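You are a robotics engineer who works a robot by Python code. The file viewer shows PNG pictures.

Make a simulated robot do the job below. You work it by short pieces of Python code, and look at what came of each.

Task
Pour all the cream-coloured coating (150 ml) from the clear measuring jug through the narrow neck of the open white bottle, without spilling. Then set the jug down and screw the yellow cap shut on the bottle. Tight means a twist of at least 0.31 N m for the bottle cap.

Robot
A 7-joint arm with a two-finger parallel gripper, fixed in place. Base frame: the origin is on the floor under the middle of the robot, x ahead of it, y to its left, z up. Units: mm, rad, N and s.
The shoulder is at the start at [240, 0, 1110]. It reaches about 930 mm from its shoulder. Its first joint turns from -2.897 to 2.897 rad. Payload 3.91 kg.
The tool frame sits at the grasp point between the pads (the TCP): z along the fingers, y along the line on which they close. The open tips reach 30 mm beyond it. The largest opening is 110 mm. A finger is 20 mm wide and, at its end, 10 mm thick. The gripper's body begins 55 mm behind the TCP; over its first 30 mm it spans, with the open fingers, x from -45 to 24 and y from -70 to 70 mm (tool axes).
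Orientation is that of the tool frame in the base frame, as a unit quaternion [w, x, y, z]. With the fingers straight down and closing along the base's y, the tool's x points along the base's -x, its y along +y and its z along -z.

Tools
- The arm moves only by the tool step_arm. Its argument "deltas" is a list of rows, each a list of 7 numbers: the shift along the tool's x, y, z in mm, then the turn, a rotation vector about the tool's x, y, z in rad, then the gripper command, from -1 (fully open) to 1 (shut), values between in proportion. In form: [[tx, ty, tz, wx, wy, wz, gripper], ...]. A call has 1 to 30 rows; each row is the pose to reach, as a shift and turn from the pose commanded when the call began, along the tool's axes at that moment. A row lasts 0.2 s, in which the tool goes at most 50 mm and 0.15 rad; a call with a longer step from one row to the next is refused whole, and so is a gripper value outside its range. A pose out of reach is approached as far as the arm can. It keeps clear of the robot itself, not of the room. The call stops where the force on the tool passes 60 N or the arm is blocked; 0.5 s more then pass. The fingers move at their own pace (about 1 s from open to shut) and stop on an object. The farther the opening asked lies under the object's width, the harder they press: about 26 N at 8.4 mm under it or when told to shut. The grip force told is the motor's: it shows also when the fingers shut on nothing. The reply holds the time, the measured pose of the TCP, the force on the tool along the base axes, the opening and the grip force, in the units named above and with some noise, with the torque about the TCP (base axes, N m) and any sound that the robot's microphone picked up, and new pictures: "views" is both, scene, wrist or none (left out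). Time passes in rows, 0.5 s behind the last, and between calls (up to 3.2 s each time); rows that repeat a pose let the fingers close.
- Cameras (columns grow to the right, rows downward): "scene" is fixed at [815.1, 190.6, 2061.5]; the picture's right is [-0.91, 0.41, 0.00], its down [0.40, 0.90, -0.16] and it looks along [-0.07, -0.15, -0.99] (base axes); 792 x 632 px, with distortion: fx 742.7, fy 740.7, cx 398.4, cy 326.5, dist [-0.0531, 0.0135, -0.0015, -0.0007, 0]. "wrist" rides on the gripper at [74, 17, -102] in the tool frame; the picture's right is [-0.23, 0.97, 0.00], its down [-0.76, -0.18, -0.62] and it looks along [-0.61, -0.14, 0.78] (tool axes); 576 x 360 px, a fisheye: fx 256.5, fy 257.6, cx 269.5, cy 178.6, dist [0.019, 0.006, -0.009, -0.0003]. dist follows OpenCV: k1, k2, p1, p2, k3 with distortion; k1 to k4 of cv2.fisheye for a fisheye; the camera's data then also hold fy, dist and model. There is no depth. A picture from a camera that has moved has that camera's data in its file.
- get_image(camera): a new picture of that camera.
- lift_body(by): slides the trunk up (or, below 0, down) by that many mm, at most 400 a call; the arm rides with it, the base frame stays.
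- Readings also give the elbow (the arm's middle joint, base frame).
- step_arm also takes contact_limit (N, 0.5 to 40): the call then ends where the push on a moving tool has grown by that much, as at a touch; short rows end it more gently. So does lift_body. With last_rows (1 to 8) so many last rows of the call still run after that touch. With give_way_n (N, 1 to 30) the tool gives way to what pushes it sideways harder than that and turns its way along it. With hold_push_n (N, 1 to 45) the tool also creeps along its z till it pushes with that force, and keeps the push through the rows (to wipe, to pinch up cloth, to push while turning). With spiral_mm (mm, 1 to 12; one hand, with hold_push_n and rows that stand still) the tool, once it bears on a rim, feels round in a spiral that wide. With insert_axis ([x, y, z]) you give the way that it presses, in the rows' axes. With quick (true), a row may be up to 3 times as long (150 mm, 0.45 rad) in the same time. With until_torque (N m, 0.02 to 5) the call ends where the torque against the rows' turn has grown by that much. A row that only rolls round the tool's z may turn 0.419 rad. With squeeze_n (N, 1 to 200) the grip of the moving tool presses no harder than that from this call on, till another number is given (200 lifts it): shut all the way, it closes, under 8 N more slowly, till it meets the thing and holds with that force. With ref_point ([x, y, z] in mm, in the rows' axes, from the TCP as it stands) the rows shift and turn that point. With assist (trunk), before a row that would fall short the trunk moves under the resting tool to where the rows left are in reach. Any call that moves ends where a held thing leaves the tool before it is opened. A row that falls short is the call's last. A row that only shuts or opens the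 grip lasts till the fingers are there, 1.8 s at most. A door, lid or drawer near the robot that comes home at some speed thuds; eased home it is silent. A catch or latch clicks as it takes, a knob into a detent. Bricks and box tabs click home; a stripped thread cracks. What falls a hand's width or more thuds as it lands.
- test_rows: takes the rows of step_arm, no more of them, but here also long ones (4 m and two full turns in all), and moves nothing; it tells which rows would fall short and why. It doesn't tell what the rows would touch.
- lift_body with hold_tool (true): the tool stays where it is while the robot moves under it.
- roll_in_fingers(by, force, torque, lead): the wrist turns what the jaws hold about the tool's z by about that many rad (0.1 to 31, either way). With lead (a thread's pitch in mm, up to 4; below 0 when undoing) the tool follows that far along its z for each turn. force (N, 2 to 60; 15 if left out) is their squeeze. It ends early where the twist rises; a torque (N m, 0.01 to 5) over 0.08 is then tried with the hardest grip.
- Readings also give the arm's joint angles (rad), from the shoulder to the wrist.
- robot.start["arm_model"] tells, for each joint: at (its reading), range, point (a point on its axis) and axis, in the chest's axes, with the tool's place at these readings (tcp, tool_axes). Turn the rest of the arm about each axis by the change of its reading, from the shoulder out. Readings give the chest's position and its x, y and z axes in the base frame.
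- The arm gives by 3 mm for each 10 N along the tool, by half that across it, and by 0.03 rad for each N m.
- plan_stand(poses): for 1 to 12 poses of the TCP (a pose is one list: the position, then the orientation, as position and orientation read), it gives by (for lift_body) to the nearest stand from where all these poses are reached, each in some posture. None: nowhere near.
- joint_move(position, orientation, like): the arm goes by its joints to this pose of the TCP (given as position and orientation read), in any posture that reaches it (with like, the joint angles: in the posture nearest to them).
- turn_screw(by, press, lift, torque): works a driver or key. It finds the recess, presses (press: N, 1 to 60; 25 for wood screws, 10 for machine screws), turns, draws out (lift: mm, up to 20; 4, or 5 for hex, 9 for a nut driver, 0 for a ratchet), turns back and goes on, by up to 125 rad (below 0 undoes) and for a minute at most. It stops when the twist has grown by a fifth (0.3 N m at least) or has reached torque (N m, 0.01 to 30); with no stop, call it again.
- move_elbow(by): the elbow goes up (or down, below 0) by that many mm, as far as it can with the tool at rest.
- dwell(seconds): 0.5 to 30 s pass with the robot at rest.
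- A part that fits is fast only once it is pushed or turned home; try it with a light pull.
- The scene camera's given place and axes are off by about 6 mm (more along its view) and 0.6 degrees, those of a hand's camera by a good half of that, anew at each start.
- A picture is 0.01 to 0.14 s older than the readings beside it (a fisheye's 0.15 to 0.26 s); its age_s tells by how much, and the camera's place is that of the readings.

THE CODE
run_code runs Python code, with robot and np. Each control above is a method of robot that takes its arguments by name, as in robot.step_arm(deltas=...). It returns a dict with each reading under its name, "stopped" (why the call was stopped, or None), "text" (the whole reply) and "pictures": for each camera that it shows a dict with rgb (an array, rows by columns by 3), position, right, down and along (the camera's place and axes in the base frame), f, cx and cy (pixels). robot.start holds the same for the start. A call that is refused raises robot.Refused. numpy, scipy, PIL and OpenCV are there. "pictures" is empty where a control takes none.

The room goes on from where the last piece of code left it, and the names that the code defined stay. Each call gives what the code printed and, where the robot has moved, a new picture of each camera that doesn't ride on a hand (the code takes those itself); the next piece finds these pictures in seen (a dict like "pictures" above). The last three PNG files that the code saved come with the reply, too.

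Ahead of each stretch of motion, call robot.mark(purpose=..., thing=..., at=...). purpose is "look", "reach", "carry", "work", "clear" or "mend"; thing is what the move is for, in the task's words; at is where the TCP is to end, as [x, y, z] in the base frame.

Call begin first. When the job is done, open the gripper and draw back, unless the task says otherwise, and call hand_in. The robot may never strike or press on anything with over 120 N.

Request:
begin()

```text
The code runs in /workdir/runs/start0.
time_s: 0.0
position: [473.2, -92.5, 1289.0]
orientation: [0.001, 0.0, 1.0, 0.0]
force: [0.4, -0.1, -0.4]
wrist_torque: [0.04, -0.02, -0.06]
opening: 110.1
grasp_force: 0.0
joint angles: [-0.906, 2.1, 0.682, 1.965, 0.644, 2.011, 1.604]
elbow: [439.5, 219.4, 1312.8]
trunk travel left (down, up): [-625.0, 57.0]
chest position: [139.6, 0.6, 1109.6]
chest axes: [[1.0, 0.0004, 0.0], [-0.0004, 1.0, 0.0], [0.0, 0.0, 1.0]]
at 0 s; pictures: scene
```

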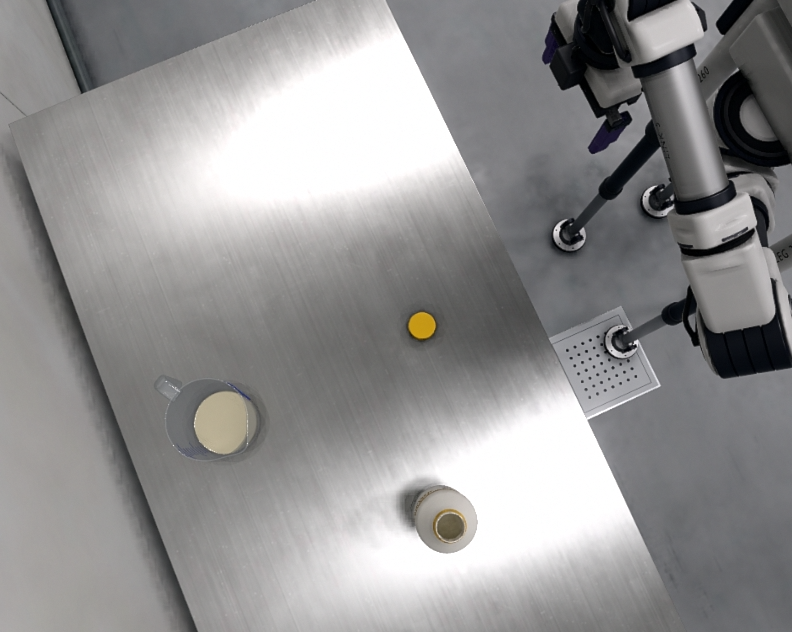

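```python
import pprint
s=robot.start
for k,v in s.items():
    if k!='pictures': print(k, v)
for k,v in s['pictures'].items():
    print(k,{a:b for a,b in v.items() if a!='rgb'})
from PIL import Image
r=robot.get_image(camera='wrist')
print(r.keys())
p=r['pictures']['wrist']
print({a:b for a,b in p.items() if a!='rgb'})
Image.fromarray(p['rgb']).resize((1152,720),Image.LANCZOS).save('w0.png')
sc=s['pictures']['scene']['rgb']
Image.fromarray(sc[350:490,130:290]).resize((1120,980),Image.BICUBIC).save('jug.png')
Image.fromarray(sc[460:580,385:505]).resize((960,960),Image.BICUBIC).save('bot.png')
```

```text
stopped None
text time_s: 0.0
position: [473.2, -92.5, 1289.0]
orientation: [0.001, 0.0, 1.0, 0.0]
force: [0.4, -0.1, -0.4]
wrist_torque: [0.04, -0.02, -0.06]
opening: 110.1
grasp_force: 0.0
joint angles: [-0.906, 2.1, 0.682, 1.965, 0.644, 2.011, 1.604]
elbow: [439.5, 219.4, 1312.8]
trunk travel left (down, up): [-625.0, 57.0]
chest position: [139.6, 0.6, 1109.6]
chest axes: [[1.0, 0.0004, 0.0], [-0.0004, 1.0, 0.0], [0.0, 0.0, 1.0]]
time_s 0.0
position [473.2, -92.5, 1289.0]
orientation [0.001, 0.0, 1.0, 0.0]
force [0.4, -0.1, -0.4]
wrist_torque [0.04, -0.02, -0.06]
opening 110.1
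grasp_force 0.0
joint angles [-0.906, 2.1, 0.682, 1.965, 0.644, 2.011, 1.604]
elbow [439.5, 219.4, 1312.8]
trunk travel left (down, up) [-625.0, 57.0]
chest position [139.6, 0.6, 1109.6]
chest axes [[1.0, 0.0004, 0.0], [-0.0004, 1.0, 0.0], [0.0, 0.0, 1.0]]
arm_model {'at': [-0.90617, 2.10015, 0.6819, 1.96454, 0.64472, 2.00992, 1.60431], 'range': [[-2.86234, 2.86234], [-1.15192, 2.16421], [-2.56563, 2.56563], [0.03491, 2.56563], [-2.86234, 2.86234], [-2.00713, 2.00713], [-3.00197, 3.00197]], 'point': [[100.0, 0.0, 100.0], [100.0, 0.0, 0.0], [157.5, 73.4, 54.5], [300.6, 220.0, 205.4], [324.9, 128.5, 279.9], [332.4, -93.0, 384.0], [332.4, -93.0, 314.0]], 'axis': [[0.0, 0.0, -1.0], [0.7872, -0.6168, 0.0], [0.5324, 0.6794, 0.5049], [0.8074, -0.2283, -0.544], [0.0306, -0.9046, 0.4251], [0.9994, 0.0338, 0.0], [0.0, 0.0001, -1.0]], 'slides': [False, False, False, False, False, False, False], 'tcp': [332.4, -92.9, 179.0], 'tool_axes': [[-1.0, -0.0004, 0.0], [-0.0004, 1.0, 0.0001], [0.0, 0.0001, -1.0]]}
scene {'position': array([ 815.1,  190.6, 2061.5]), 'right': array([-0.9133,  0.4073,  0.    ]), 'down': array([ 0.402 ,  0.9014, -0.1606]), 'along': array([-0.0654, -0.1467, -0.987 ]), 'f': 742.7, 'cx': 398.4, 'cy': 326.5, 'fy': 740.7, 'dist': array([-0.0531,  0.0135, -0.0015, -0.0007,  0.    ]), 'model': 'radial', 'age_s': 0.091}
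wrist {'position': array([ 398.3,  -75.9, 1391.1]), 'right': array([2.264e-01, 9.740e-01, 5.000e-04]), 'down': array([ 0.762 , -0.1774,  0.6227]), 'along': array([ 0.6066, -0.1406, -0.7825]), 'f': 256.5, 'cx': 269.5, 'cy': 178.6, 'fy': 257.6, 'dist': array([ 0.019 ,  0.006 , -0.009 , -0.0003]), 'model': 'fisheye', 'age_s': 0.16}
dict_keys(['stopped', 'text', 'taken', 'pictures'])
{'position': array([ 398.3,  -75.9, 1391.1]), 'right': array([2.264e-01, 9.740e-01, 5.000e-04]), 'down': array([ 0.762 , -0.1774,  0.6227]), 'along': array([ 0.6066, -0.1406, -0.7825]), 'f': 256.5, 'cx': 269.5, 'cy': 178.6, 'fy': 257.6, 'dist': array([ 0.019 ,  0.006 , -0.009 , -0.0003]), 'model': 'fisheye', 'age_s': 0.16}
at 0 s; pictures: w0.png, jug.png, bot.png
```

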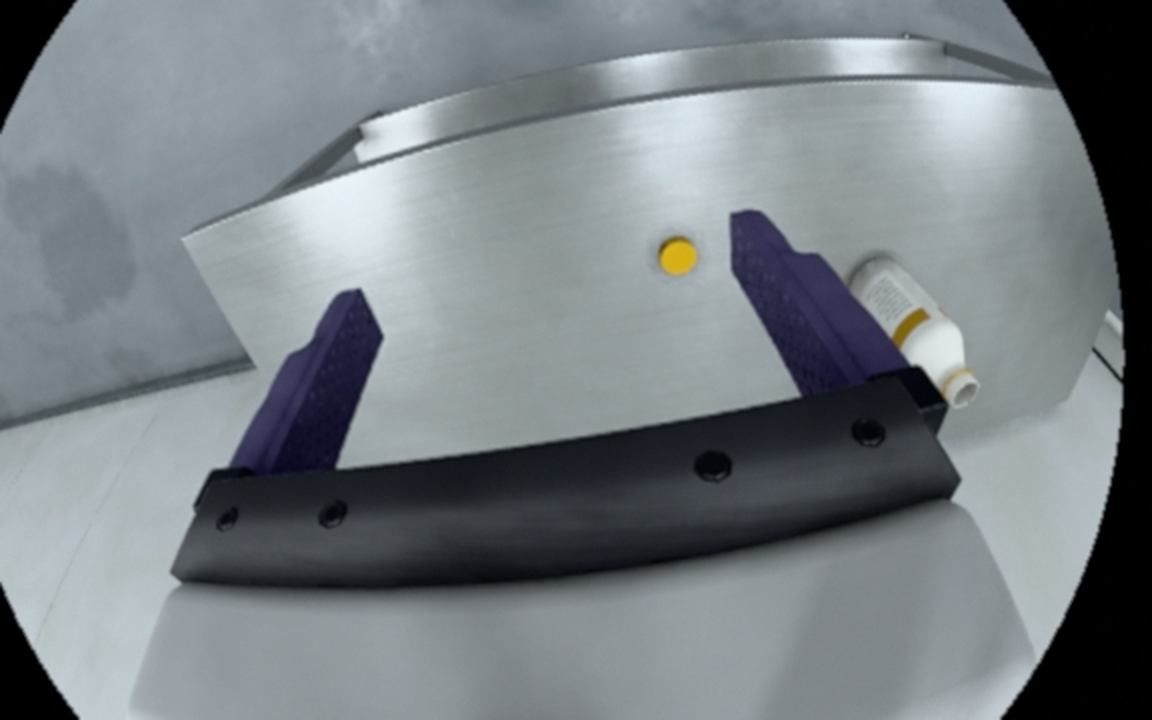

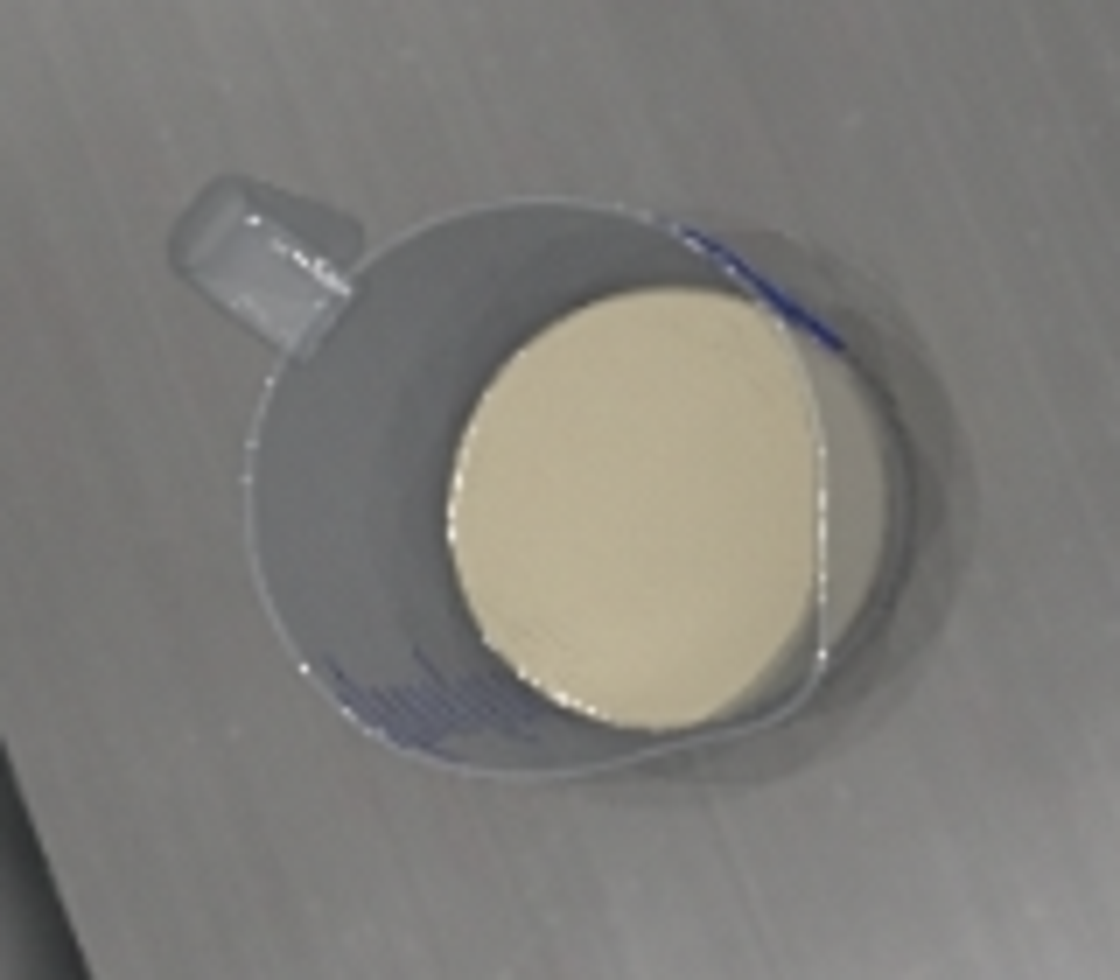

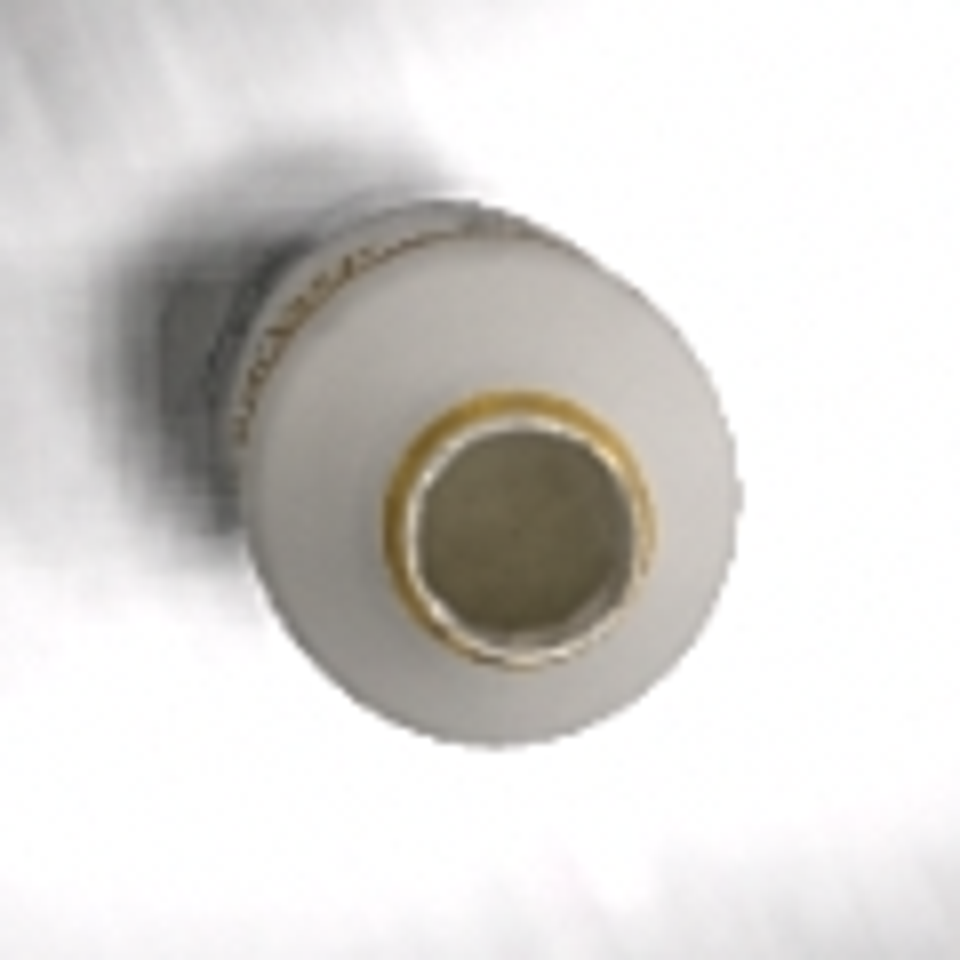

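```python
import cv2
from scipy.spatial.transform import Rotation as Rot
from scipy.optimize import least_squares
from PIL import Image, ImageDraw
np.set_printoptions(precision=3,suppress=True,linewidth=160)
def Kof(c): return np.array([[c['f'],0,c['cx']],[0,c['fy'],c['cy']],[0,0,1.]])
def Rc(c):
    M=np.array([c['right'],c['down'],c['along']],float).T
    U,_,V=np.linalg.svd(M); return U@V
def ray(c,uv):
    uv=np.array(uv,float).reshape(-1,1,2)
    if c['model']=='fisheye':
        x=(uv[:,0,0]-c['cx'])/c['f']; y=(uv[:,0,1]-c['cy'])/c['fy']
        td=np.hypot(x,y); t=td.copy(); k=c['dist']
        for _ in range(30):
            t=td/(1+k[0]*t**2+k[1]*t**4+k[2]*t**6+k[3]*t**8)
        d=np.c_[np.sin(t)*x/np.maximum(td,1e-9),np.sin(t)*y/np.maximum(td,1e-9),np.cos(t)]
    else:
        n=cv2.undistortPoints(uv,Kof(c),np.array(c['dist'],float))[:,0]
        d=np.c_[n,np.ones(len(n))]
    d=d@Rc(c).T
    d/=np.linalg.norm(d,axis=1)[:,None]
    return d[0] if len(d)==1 else d
def proj(c,P):
    P=np.array(P,float).reshape(-1,3)
    q=(P-c['position'])@Rc(c)
    if c['model']=='fisheye':
        r=np.hypot(q[:,0],q[:,1]); t=np.arctan2(r,q[:,2]); k=c['dist']
        td=t*(1+k[0]*t**2+k[1]*t**4+k[2]*t**6+k[3]*t**8)
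        uv=np.c_[c['cx']+c['f']*td*q[:,0]/np.maximum(r,1e-9),c['cy']+c['fy']*td*q[:,1]/np.maximum(r,1e-9)]
    else:
        uv=cv2.projectPoints(q,np.zeros(3),np.zeros(3),Kof(c),np.array(c['dist'],float))[0][:,0]
    return uv[0] if len(uv)==1 else uv
def onz(c,uv,z):
    d=np.atleast_2d(ray(c,uv)); P=c['position']+d*((z-c['position'][2])/d[:,2])[:,None]
    return P[0] if len(P)==1 else P
def tri(obs):
    A=np.zeros((3,3));b=np.zeros(3)
    for c,uv in obs:
        d=ray(c,uv);M=np.eye(3)-np.outer(d,d);A+=M;b+=M@c['position']
    P=np.linalg.solve(A,b)
    return P,[np.linalg.norm(np.cross(P-c['position'],ray(c,uv))) for c,uv in obs]
def crop(c,x0,y0,x1,y1,s,name,pts=None,gain=None):
    a=c['rgb'][y0:y1,x0:x1]
    if gain is not None:
        a=np.clip((a.astype(float)-gain[0])*255/(gain[1]-gain[0]),0,255).astype(np.uint8)
    im=Image.fromarray(a).resize(((x1-x0)*s,(y1-y0)*s),Image.BICUBIC)
    if pts is not None:
        d=ImageDraw.Draw(im)
        for u,v in np.array(pts).reshape(-1,2):
            X=(u-x0+.5)*s-.5;Y=(v-y0+.5)*s-.5
            d.ellipse([X-1.5,Y-1.5,X+1.5,Y+1.5],fill=(255,0,0))
    im.save(name)
def unc(XY,x0,y0,s): return (np.array(XY,float)+.5)/s-.5+[x0,y0]
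S0=robot.start['pictures']['scene']; W0=p
print('cap',tri([(S0,(422,325)),(W0,unc((678,257),0,0,2))]))
print('mouth',tri([(S0,unc((524,540),385,460,8)),(W0,unc((964,392),0,0,2))]))
crop(W0,400,110,510,220,9,'a.png')
crop(W0,310,100,370,160,12,'b.png')
crop(S0,392,295,452,355,12,'c.png')
```

```text
cap (array([699.681,  23.884, 858.728]), [np.float64(1.6019483586930612), np.float64(1.601948358693)])
mouth (array([ 796.916,  311.621, 1072.803]), [np.float64(1.3287783391132966), np.float64(1.328778339113278)])
at 0 s; pictures: a.png, b.png, c.png
```

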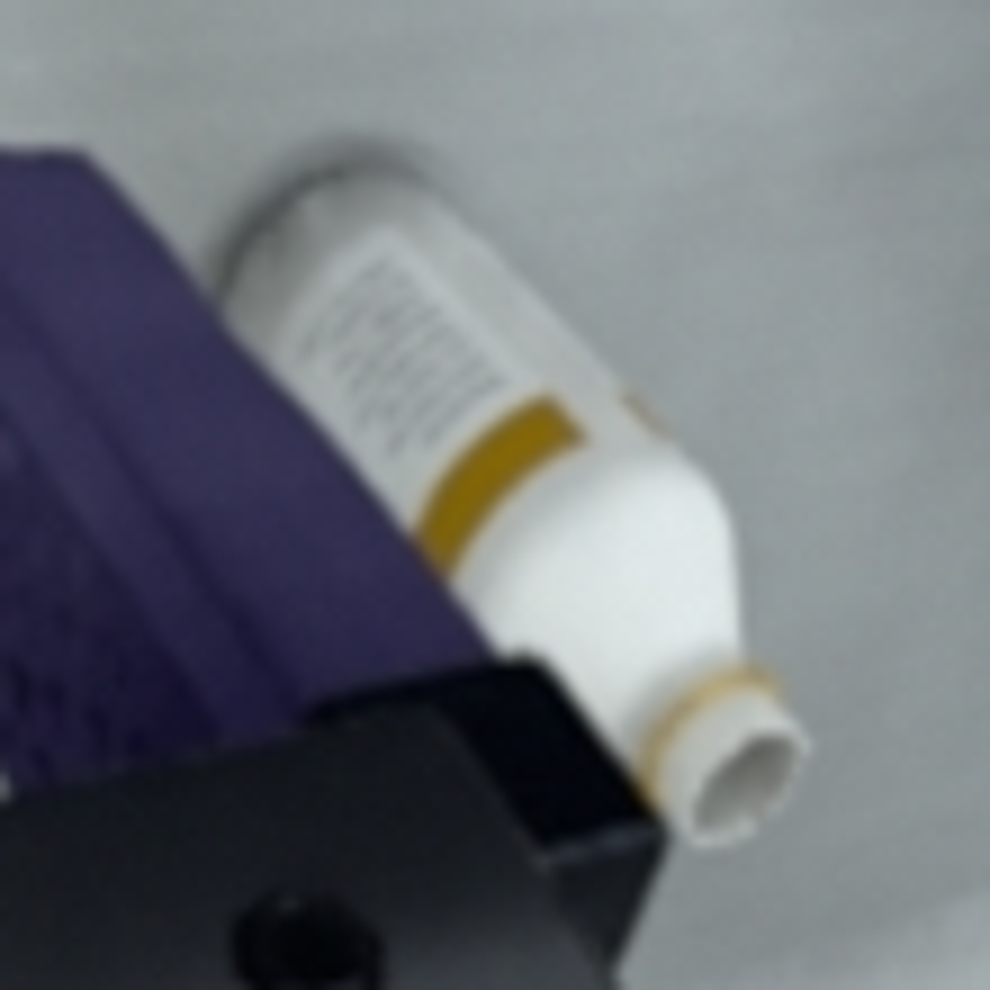

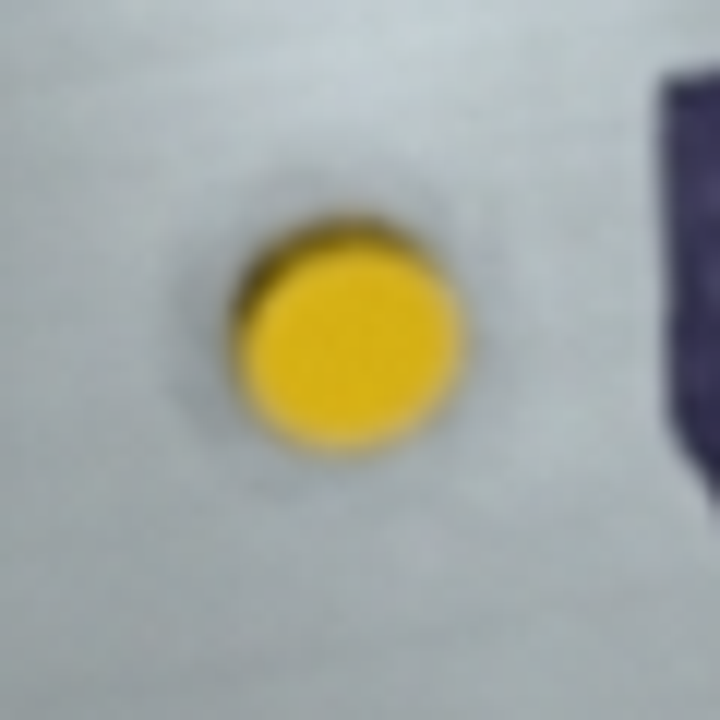

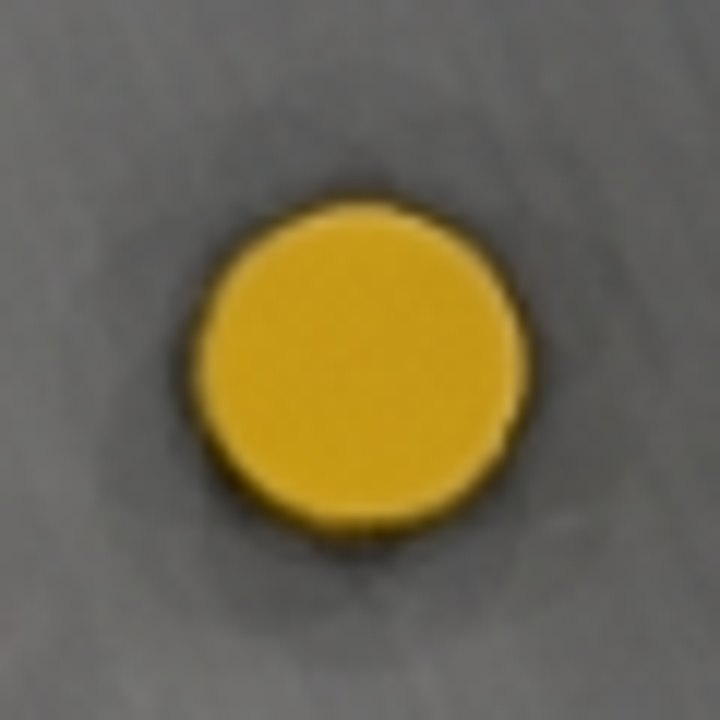

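```python
ims=[robot.get_image(camera='scene')['pictures']['scene'] for _ in range(8)]
S0a=dict(ims[0]); S0a['rgb']=np.mean([i['rgb'].astype(float) for i in ims],0).round().astype(np.uint8)
crop(S0a,140,360,280,480,9,'a.png',gain=(70,190))
def fitcirc(P):
    P=np.array(P)[:,:2]
    A=np.c_[2*P,np.ones(len(P))]; x=np.linalg.lstsq(A,(P**2).sum(1),rcond=None)[0]
    r=np.sqrt(x[2]+x[0]**2+x[1]**2)
    return x[:2],r,np.linalg.norm(P-x[:2],axis=1)-r
rim=unc([(540,198),(440,218),(350,280),(270,380),(247,480),(262,590),(305,668),(400,752),(510,778),(640,212)],130,350,7)
liq=unc([(670,287),(580,308),(500,372),(458,460),(450,530),(487,640),(565,703),(650,730),(885,490),(870,410)],130,350,7)
for z in (850,860,870):
    print('liq',z,fitcirc(onz(S0,liq,z)))
for z in (940,960,980,1000):
    print('rim',z,fitcirc(onz(S0,rim,z)), onz(S0,unc([(812,695),(325,320),(205,225)],130,350,7),z))
print(onz(S0,[(10,125),(384,0),(680,630),(198,630),(320,0)],842))
print(onz(W0,unc([(183,238),(255,365),(1050,88),(1068,400),(600,105)],0,0,2),842))
```

```text
liq 850 (array([1056.199,   39.837]), np.float64(51.10210255540674), array([ 0.043,  0.163,  0.005, -0.416, -0.004,  0.412, -0.475,  0.417, -0.586,  0.429]))
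liq 860 (array([1054.209,   41.082]), np.float64(50.68029403247181), array([ 0.042,  0.162,  0.005, -0.413, -0.004,  0.409, -0.471,  0.413, -0.581,  0.426]))
liq 870 (array([1052.219,   42.326]), np.float64(50.258485509507985), array([ 0.042,  0.161,  0.005, -0.409, -0.004,  0.405, -0.468,  0.41 , -0.576,  0.422]))
rim 940 (array([1062.818,   35.588]), np.float64(62.5085149437326), array([ 0.001,  0.044, -1.083,  0.548,  0.317,  0.111, -0.336,  0.377, -0.353,  0.357])) [[1025.222  100.733  940.   ]
 [1091.513  -16.427  940.   ]
 [1107.981  -46.292  940.   ]]
rim 960 (array([1058.4  ,   38.352]), np.float64(61.39378440526015), array([ 0.001,  0.043, -1.064,  0.538,  0.311,  0.109, -0.33 ,  0.37 , -0.346,  0.351])) [[1021.475  102.336  960.   ]
 [1086.584  -12.735  960.   ]
 [1102.758  -42.068  960.   ]]
rim 980 (array([1053.983,   41.117]), np.float64(60.279053866793966), array([ 0.001,  0.042, -1.044,  0.528,  0.306,  0.107, -0.324,  0.363, -0.34 ,  0.345])) [[1017.728  103.939  980.   ]
 [1081.654   -9.043  980.   ]
 [1097.535  -37.843  980.   ]]
rim 1000 (array([1049.565,   43.881]), np.float64(59.16432332833693), array([ 0.001,  0.041, -1.025,  0.519,  0.3  ,  0.105, -0.318,  0.357, -0.334,  0.338])) [[1013.981  105.541 1000.   ]
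 [1076.725   -5.351 1000.   ]
 [1092.312  -33.618 1000.   ]]
[[1214.448 -600.623  842.   ]
 [ 513.704 -548.752  842.   ]
 [ 525.611  638.33   842.   ]
 [1221.568  325.59   842.   ]
 [ 619.381 -596.144  842.   ]]
[[ 514.159 -597.308  842.   ]
 [ 738.851 -603.193  842.   ]
 [ 518.129  630.104  842.   ]
 [1235.705 1026.365  842.   ]
 [ 511.112  -36.957  842.   ]]
at 0 s; pictures: a.png
```

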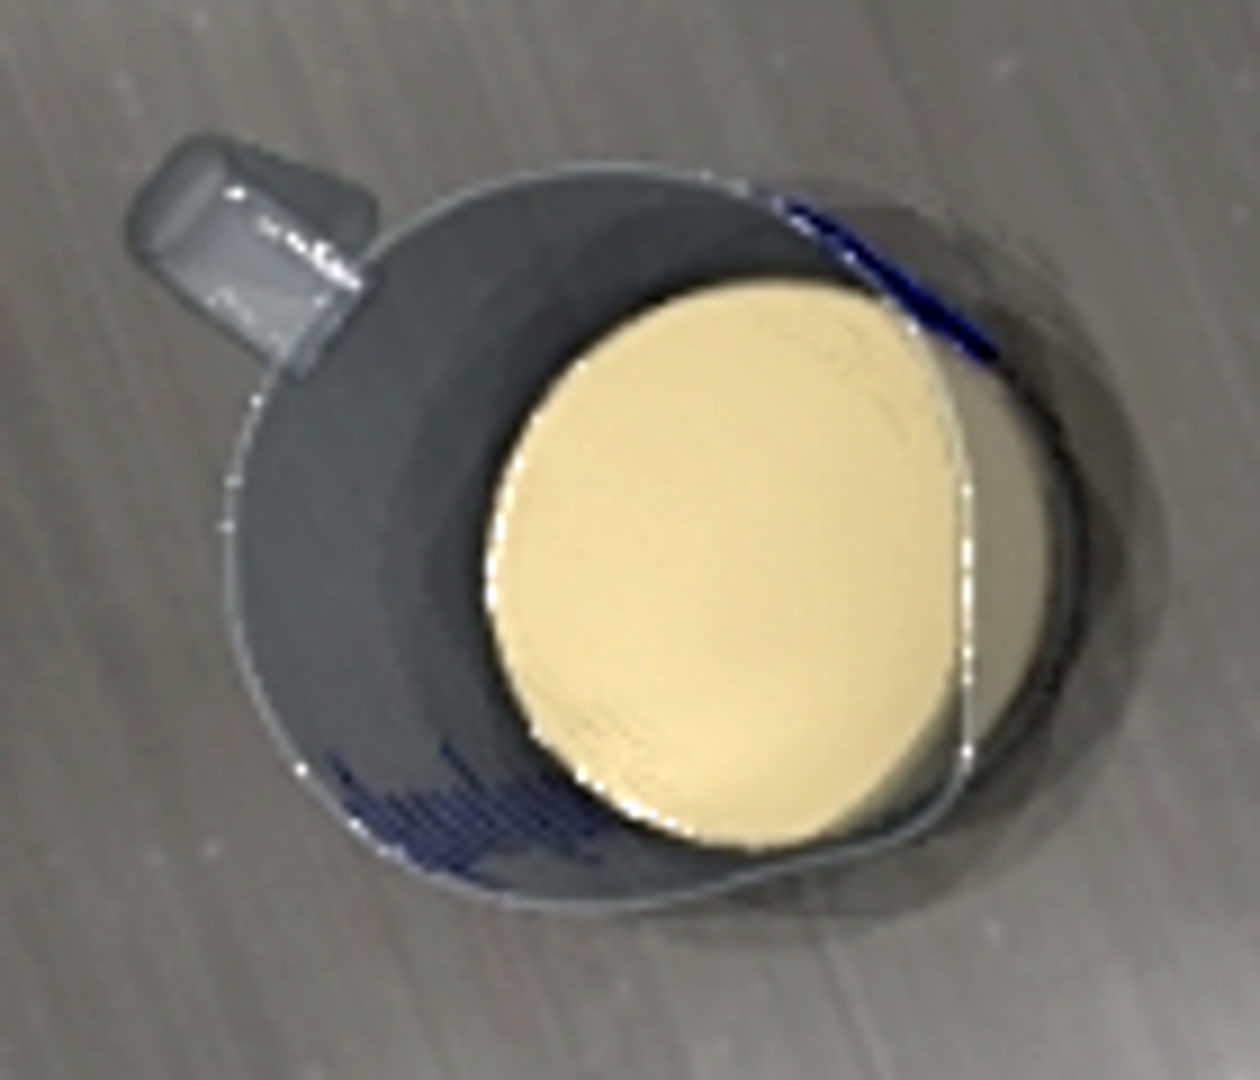

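```python
AM=robot.start['arm_model']
q0=np.array(AM['at']); AX=np.array(AM['axis']); AX/=np.linalg.norm(AX,axis=1)[:,None]; PT=np.array(AM['point']); RNG=np.array(AM['range'])
T0=np.eye(4); T0[:3,:3]=np.array(AM['tool_axes']).T; T0[:3,3]=AM['tcp']
def fk(q,chest=(139.6,0.6,1109.6),allp=False):
    T=np.eye(4); pts=[]
    for i in range(7):
        pts.append(T[:3,:3]@PT[i]+T[:3,3]+chest)
        R=Rot.from_rotvec(AX[i]*(q[i]-q0[i])).as_matrix()
        E=np.eye(4);E[:3,:3]=R;E[:3,3]=PT[i]-R@PT[i]
        T=T@E
    T=T@T0; T[:3,3]+=chest
    return (T[:3,3],T[:3,:3],np.array(pts)) if allp else (T[:3,3],T[:3,:3])
def q2R(q): return Rot.from_quat([q[1],q[2],q[3],q[0]]).as_matrix()
def R2q(R):
    q=Rot.from_matrix(R).as_quat(); return [q[3],q[0],q[1],q[2]]
def ik(P,R,qi,chest=(139.6,0.6,1109.6),w=0.5):
    def f(q):
        p,r=fk(q,chest)
        return np.r_[p-P,300*Rot.from_matrix(r@R.T).as_rotvec(),w*(q-qi)]
    s=least_squares(f,np.clip(qi,RNG[:,0]+1e-3,RNG[:,1]-1e-3),bounds=(RNG[:,0],RNG[:,1]))
    return s.x,np.linalg.norm(s.fun[:6])
def Rside(yaw,pitch=0,roll=0):
    # tool z along yaw (deg), pitched down by pitch, x up; then roll about z
    a=np.radians(yaw);b=np.radians(pitch)
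    z=np.array([np.cos(a)*np.cos(b),np.sin(a)*np.cos(b),-np.sin(b)]);x=np.array([np.cos(a)*np.sin(b),np.sin(a)*np.sin(b),np.cos(b)])
    return np.c_[x,np.cross(z,x),z]@Rot.from_rotvec([0,0,np.radians(roll)]).as_matrix()
print(fk(q0))
JC=np.array([1054,41.]); hd=np.array([0.5,-0.866]); ap=np.array([0.866,0.5])
G=np.r_[JC+hd*90-ap*15,925]
print(G)
rng=np.random.default_rng(0)
for cz in (1109.6,1050,1000):
  seenq=[]
  for t in range(14):
    qi=rng.uniform(RNG[:,0],RNG[:,1]); qi[:4]=q0[:4]+rng.normal(0,.3,4)
    q,e=ik(G,Rside(30),qi,(139.6,.6,cz))
    print(cz,q,round(e,1),fk(q,(139.6,.6,cz),True)[2][3]) if t<5 else None
print(robot.plan_stand(poses=[list(G)+R2q(Rside(30)),[824,264,1245]+R2q(Rside(30,0,-90)),[797,312,1090,0,0,1,0],[700,24,875,0,0,1,0]]))
```

```text
(array([ 472. ,  -92.3, 1288.6]), array([[-1., -0.,  0.],
       [-0.,  1.,  0.],
       [ 0.,  0., -1.]]))
[1086.01  -44.44  925.  ]
1109.6 [-0.022  1.487  2.239  0.592  2.862  1.059 -2.065] 0.0 [ 597.008  -19.142 1057.615]
1109.6 [ 0.032  1.066  0.655  0.591 -2.122  0.902 -1.589] 0.0 [567.36  -31.396 960.004]
1109.6 [-0.022  1.487  2.239  0.592  2.862  1.059 -2.065] 0.0 [ 597.009  -19.14  1057.616]
1109.6 [-0.022  1.487  2.239  0.592  2.862  1.059 -2.065] 0.0 [ 597.01   -19.13  1057.624]
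1109.6 [ 0.017  1.528  2.422  0.591 -0.434 -1.04   1.015] 0.0 [ 597.665  -28.648 1067.563]
1050 [-0.15   1.476  1.825  0.746 -0.007 -1.131  1.303] 0.0 [ 598.205   20.207 1006.994]
1050 [-0.097  1.595  2.157  0.746  2.862  1.113 -1.981] 0.0 [ 601.098    6.196 1039.03 ]
1050 [ 0.078  1.04   0.384  0.746 -2.051  0.875 -1.345] 0.0 [564.649 -37.943 896.095]
1050 [-0.104  1.179  1.02   0.746 -2.507  1.038 -1.515] 0.0 [580.588   6.051 929.47 ]
1050 [-0.036  1.104  0.742  0.746  0.838 -0.972  1.712] 0.0 [573.344 -11.223 911.059]
1000 [ 0.073  1.078  0.368  0.815 -2.132  0.904 -1.215] 0.0 [570.428 -36.336 858.516]
1000 [-0.002  1.807  2.566  0.816  2.483  1.042 -2.096] 0.0 [ 596.573  -17.875 1055.343]
1000 [-0.066  1.158  0.775  0.815 -2.412  1.018 -1.332] 0.0 [580.336  -1.641 878.659]
1000 [-0.081  1.742  2.315  0.815 -0.47  -1.097  1.142] 0.0 [ 599.34     3.695 1037.559]
1000 [ 0.507  1.165 -0.799  0.815 -1.202  0.506 -1.156] 0.0 [ 549.457 -142.552  880.302]
{'stopped': None, 'text': 'by: None', 'by': None, 'pictures': {}}
at 0 s; pictures: scene
```

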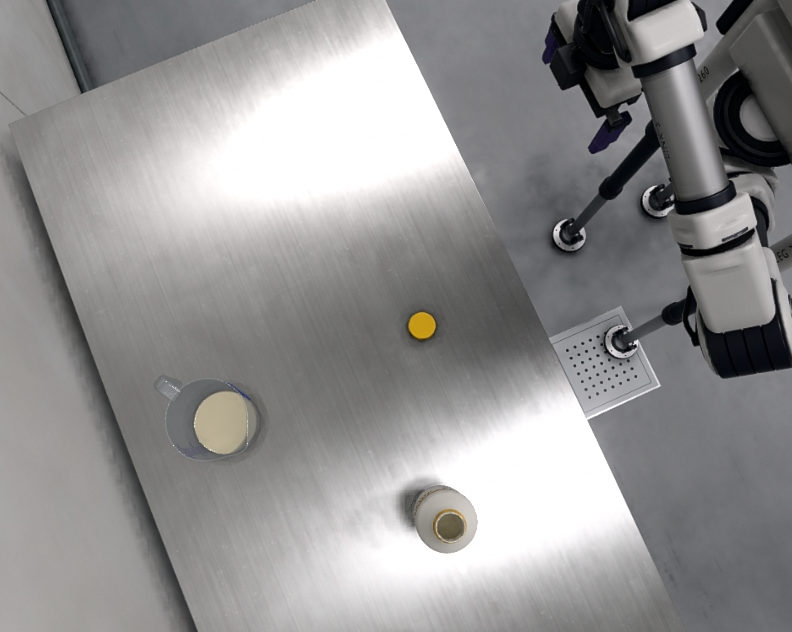

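```python
poses={'grip':list(G)+R2q(Rside(30)),'grip p15':list(G)+R2q(Rside(30,15)),'grip y20':list(G)+R2q(Rside(20,0)),'pour':[824,264,1245]+R2q(Rside(30,0,-90)),'capon':[797,312,1090,0,0,1,0],'cap':[700,24,875,0,0,1,0]}
for k,v in poses.items():
    print(k,robot.plan_stand(poses=[[float(x) for x in v]])['text'])
Pc=np.array(robot.start['position']); Rcmd=q2R(robot.start['orientation'])
def rel(P,R,g,P0=None,R0=None):
    P0=Pc if P0 is None else P0; R0=Rcmd if R0 is None else R0
    return [float(x) for x in np.r_[R0.T@(np.array(P)-P0),Rot.from_matrix(R0.T@R).as_rotvec(),g]]
pre=G-np.r_[ap,0]*150+[0,0,30]
print(robot.test_rows(deltas=[rel(pre,Rside(30,10),0),rel(G,Rside(30),0)])['text'])
print(Rot.from_matrix(Rside(30)@Rcmd.T).as_rotvec())
```

```text
grip by: -200.0
grip p15 by: None
grip y20 by: -100.0
pour by: 0.0
capon by: 0.0
cap by: 0.0
would fall short: row 1, 2 (row 1: joint 2, 6 at its end (1 is at the shoulder); short by 546.0 mm and 2.566 rad; another posture of the arm reaches the last pose; with assist the robot looks for a place from which the rows are in reach)
[ 1.929  0.517 -1.925]
at 0 s; pictures: scene
```

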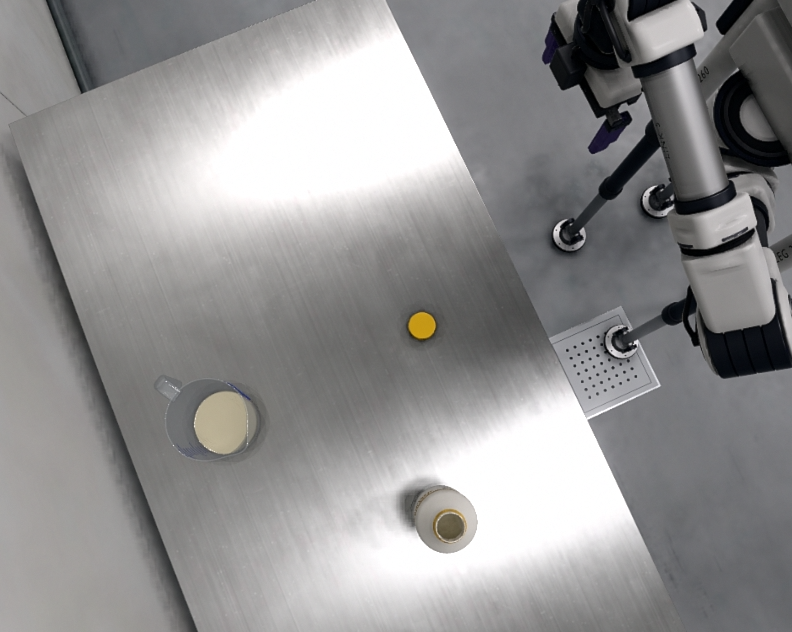

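```python
for q4 in (0.035,0.2,0.3,0.4,0.5,0.6,0.7,0.8,1.0):
    q=q0.copy();q[3]=q4
    _,_,pts=fk(q,allp=True)
    print(q4,np.linalg.norm(pts[5]-pts[1]).round(1))
W=G-205*Rside(30)[:,2]
print(W,[ (cz,np.linalg.norm(W-[239.6,.6,cz]).round(1)) for cz in (1110,1050,1000,950,910)])
q=np.zeros(7); print(fk(q,allp=True))
```

```text
0.035 721.2
0.2 723.5
0.3 722.5
0.4 719.7
0.5 715.1
0.6 708.7
0.7 700.6
0.8 690.7
1.0 665.7
[ 908.475 -146.94   925.   ] [(1110, np.float64(709.5)), (1050, np.float64(696.3)), (1000, np.float64(689.0)), (950, np.float64(685.4)), (910, np.float64(685.1))]
(array([239.519,   0.769, 184.572]), array([[-1., -0.,  0.],
       [-0.,  1.,  0.],
       [-0.,  0., -1.]]), array([[ 239.6  ,    0.6  , 1209.6  ],
       [ 239.6  ,    0.6  , 1109.6  ],
       [ 239.557,    0.609, 1001.6  ],
       [ 274.829,    0.637,  749.616],
       [ 239.542,    0.66 ,  634.43 ],
       [ 239.522,    0.669,  389.572],
       [ 239.517,    0.674,  319.572]]))
at 0 s; pictures: none, as the robot has not moved
```

```python
ch=(139.6,.6,1009.6)
pre=G-np.r_[ap,0]*130+[0,0,45]
print(pre)
for qi in ([-0.3,1.5,1.7,1.3,0.2,-1.3,1.4],[-0.3,1.8,2.0,1.3,0.,-1.3,1.4],[-0.5,1.7,1.5,1.3,0.3,-1.3,1.4]):
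    q,e=ik(pre,Rside(30),np.array(qi),ch); print(q,round(e,2),fk(q,ch,True)[2][3])
qpre,e=ik(pre,Rside(30),np.array([-0.4,1.75,1.9,1.3,0.,-1.3,1.4]),ch)
print(qpre,e)
for t in np.linspace(0,1,9):
    P,R,pts=fk(q0+(qpre-q0)*t,ch,True)
    u=np.clip((P-[472,-92,1189])@(pre-[472,-92,1189])/np.sum((pre-[472,-92,1189])**2),0,1)
    print(round(t,2),P,R[:,2],R[:,0],pts[3],np.linalg.norm(P-([472,-92,1189]+u*(pre-[472,-92,1189]))).round())
q=qpre
for nm,P,R in [('grip',G,Rside(30)),('lift',G+[-60,30,120],Rside(30)),('mid',[950,100,1150],Rside(30,0,-25)),('p70',[860,210,1215],Rside(30,0,-70)),('p90',[824,264,1245],Rside(30,0,-90)),('p115',[765,335,1250],Rside(30,0,-115))]:
    q,e=ik(np.array(P),R,q,ch); print(nm,q,round(e,1),fk(q,ch,True)[2][3])
```

```text
[ 973.43 -109.44  970.  ]
[-0.335  1.52   1.614  1.397  0.042 -1.588  1.52 ] 0.0 [590.666  85.418 989.861]
[-0.303  1.717  1.854  1.397 -0.199 -1.572  1.321] 0.0 [ 591.045   74.789 1052.198]
[-0.336  1.485  1.572  1.397  0.084 -1.586  1.555] 0.0 [589.859  85.399 978.638]
[-0.314  1.675  1.802  1.397 -0.148 -1.58   1.363] 0.0003626755575637504
0.0 [ 472.   -92.3 1188.6] [ 0.  0. -1.] [-1. -0.  0.] [ 440.2  220.6 1215. ] 0.0
0.12 [ 495.193 -189.72  1194.069] [-0.195 -0.454 -0.869] [-0.973 -0.022  0.23 ] [ 466.698  211.61  1195.963] 98.0
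0.25 [ 543.244 -270.522 1229.036] [-0.255 -0.803 -0.538] [-0.884 -0.031  0.466] [ 491.836  199.551 1175.809] 188.0
0.38 [ 628.527 -321.053 1265.031] [-0.109 -0.983 -0.149] [-0.736 -0.021  0.677] [ 515.146  184.624 1154.65 ] 261.0
0.5 [ 742.786 -334.815 1272.294] [ 0.214 -0.966  0.146] [-0.548  0.005  0.836] [ 536.202  167.102 1132.622] 300.0
0.62 [ 860.568 -311.749 1234.333] [ 0.598 -0.758  0.26 ] [-0.358  0.039  0.933] [ 554.633  147.325 1109.882] 287.0
0.75 [ 950.848 -257.634 1155.488] [ 0.895 -0.396  0.204] [-0.196  0.063  0.979] [ 570.139  125.685 1086.6  ] 221.0
0.88 [ 990.581 -184.296 1057.946] [0.996 0.055 0.075] [-0.078  0.057  0.995] [ 582.495  102.617 1062.957] 115.0
1.0 [ 973.43 -109.44  970.  ] [0.866 0.5   0.   ] [-0. -0.  1.] [ 591.563   78.58  1039.143] 0.0
grip [-0.172  1.556  1.852  0.805 -0.09  -1.149  1.338] 0.0 [599.885  28.801 994.395]
lift [-0.435  1.771  1.748  1.272 -0.218 -1.331  1.461] 0.0 [ 575.272  118.415 1074.987]
mid [-0.822  1.795  1.427  1.605 -0.262 -1.341  1.27 ] 0.0 [ 503.421  233.015 1094.526]
p70 [-1.066  1.572  1.023  1.812 -0.28  -1.347  0.894] 0.0 [ 440.175  301.002 1028.526]
p90 [-1.113  1.49   0.845  1.823 -0.335 -1.33   0.748] 0.0 [ 422.728  312.47  1004.034]
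p115 [-1.178  1.346  0.641  1.878 -0.406 -1.319  0.558] 0.0 [395.664 322.593 956.739]
at 0 s; pictures: none, as the robot has not moved
```

```python
def show(r):
    print(r['text'])
def fl(v): return [float(x) for x in v]
robot.mark(purpose='reach',thing='handle of the clear measuring jug',at=fl(G))
try:
    r=robot.joint_move(position=fl(pre+[0,0,100]),orientation=fl(R2q(Rside(30))),like=fl(qpre))
    show(r)
    W1=robot.get_image(camera='wrist')['pictures']['wrist']
    crop(W1,0,0,576,360,2,'a.png')
except robot.Refused as e:
    print('refused',e)
```

```text
time_s: 5.2
position: [972.9, -109.8, 1070.4]
orientation: [-0.182, 0.682, 0.182, 0.684]
force: [-0.5, 0.5, 0.7]
wrist_torque: [-0.02, 0.02, 0.04]
opening: 110.1
grasp_force: 0.0
joint angles: [-0.321, 1.63, 1.765, 1.396, -0.093, -1.585, 1.391]
elbow: [591.8, 83.1, 1132.0]
trunk travel left (down, up): [-625.0, 57.0]
chest position: [139.3, -0.4, 1114.7]
chest axes: [[1.0, 0.0, 0.0002], [0.0, 1.0, 0.0], [-0.0002, 0.0, 1.0]]
at 5 s; pictures: scene, a.png
```

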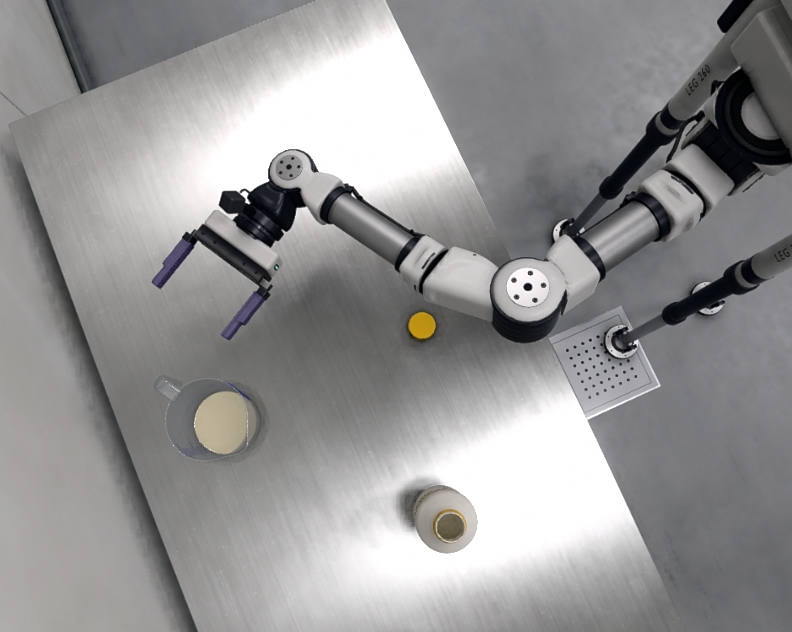

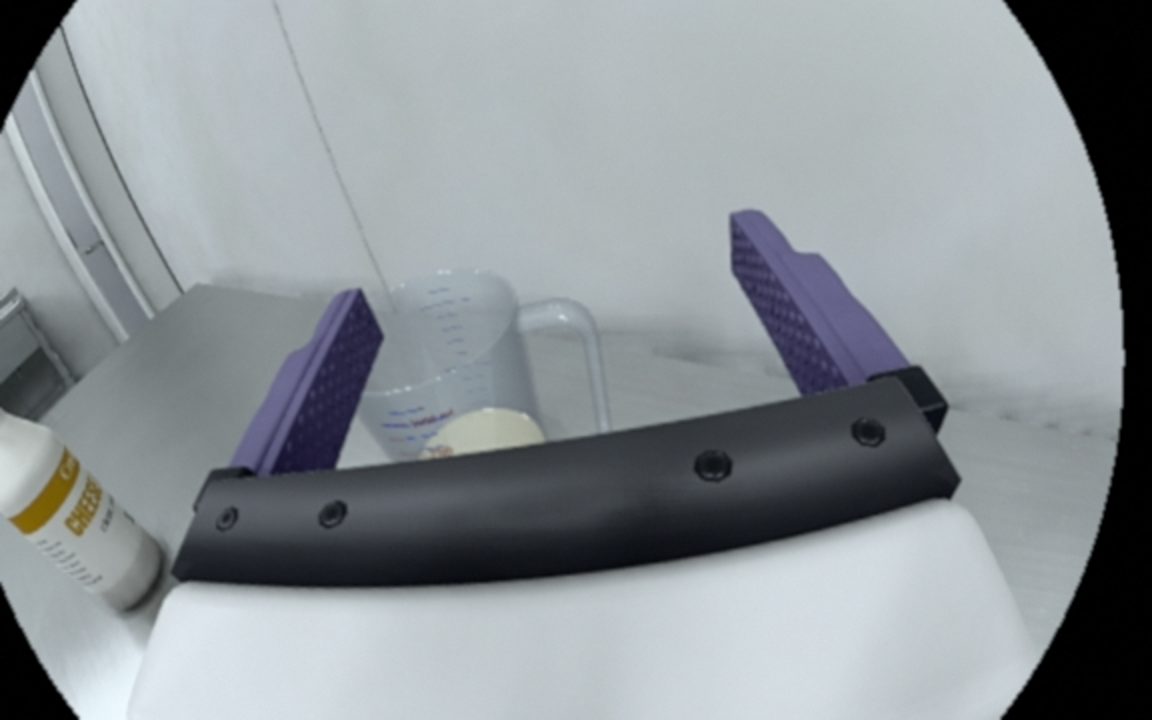

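```python
def snap(cam,n=6):
    ims=[robot.get_image(camera=cam)['pictures'][cam] for _ in range(n)]
    c=dict(ims[-1]); c['rgb']=np.mean([i['rgb'].astype(float) for i in ims],0).round().astype(np.uint8)
    for k in ('position','right','down','along'): c[k]=np.mean([i[k] for i in ims],0)
    return c
W1=snap('wrist'); S1=snap('scene'); r1=r
r=robot.lift_body(by=-100); show(r); r2=r
W2=snap('wrist'); S2=snap('scene')
crop(W2,0,0,576,360,2,'a.png')
crop(W2,140,30,330,220,6,'b.png',gain=(110,220))
crop(W1,160,120,320,240,7,'c.png',gain=(110,220))
```

```text
time_s: 7.2
position: [974.1, -109.5, 969.9]
orientation: [-0.182, 0.682, 0.182, 0.684]
force: [0.0, -0.4, 0.7]
wrist_torque: [-0.03, -0.01, 0.01]
opening: 110.1
grasp_force: 0.1
joint angles: [-0.323, 1.63, 1.765, 1.398, -0.091, -1.585, 1.391]
elbow: [590.9, 81.5, 1030.5]
trunk travel left (down, up): [-530.0, 152.0]
chest position: [140.8, 0.6, 1017.0]
chest axes: [[1.0, 0.0, 0.0002], [0.0, 1.0, 0.0], [-0.0002, 0.0, 1.0]]
at 7 s; pictures: scene, a.png, b.png, c.png
```

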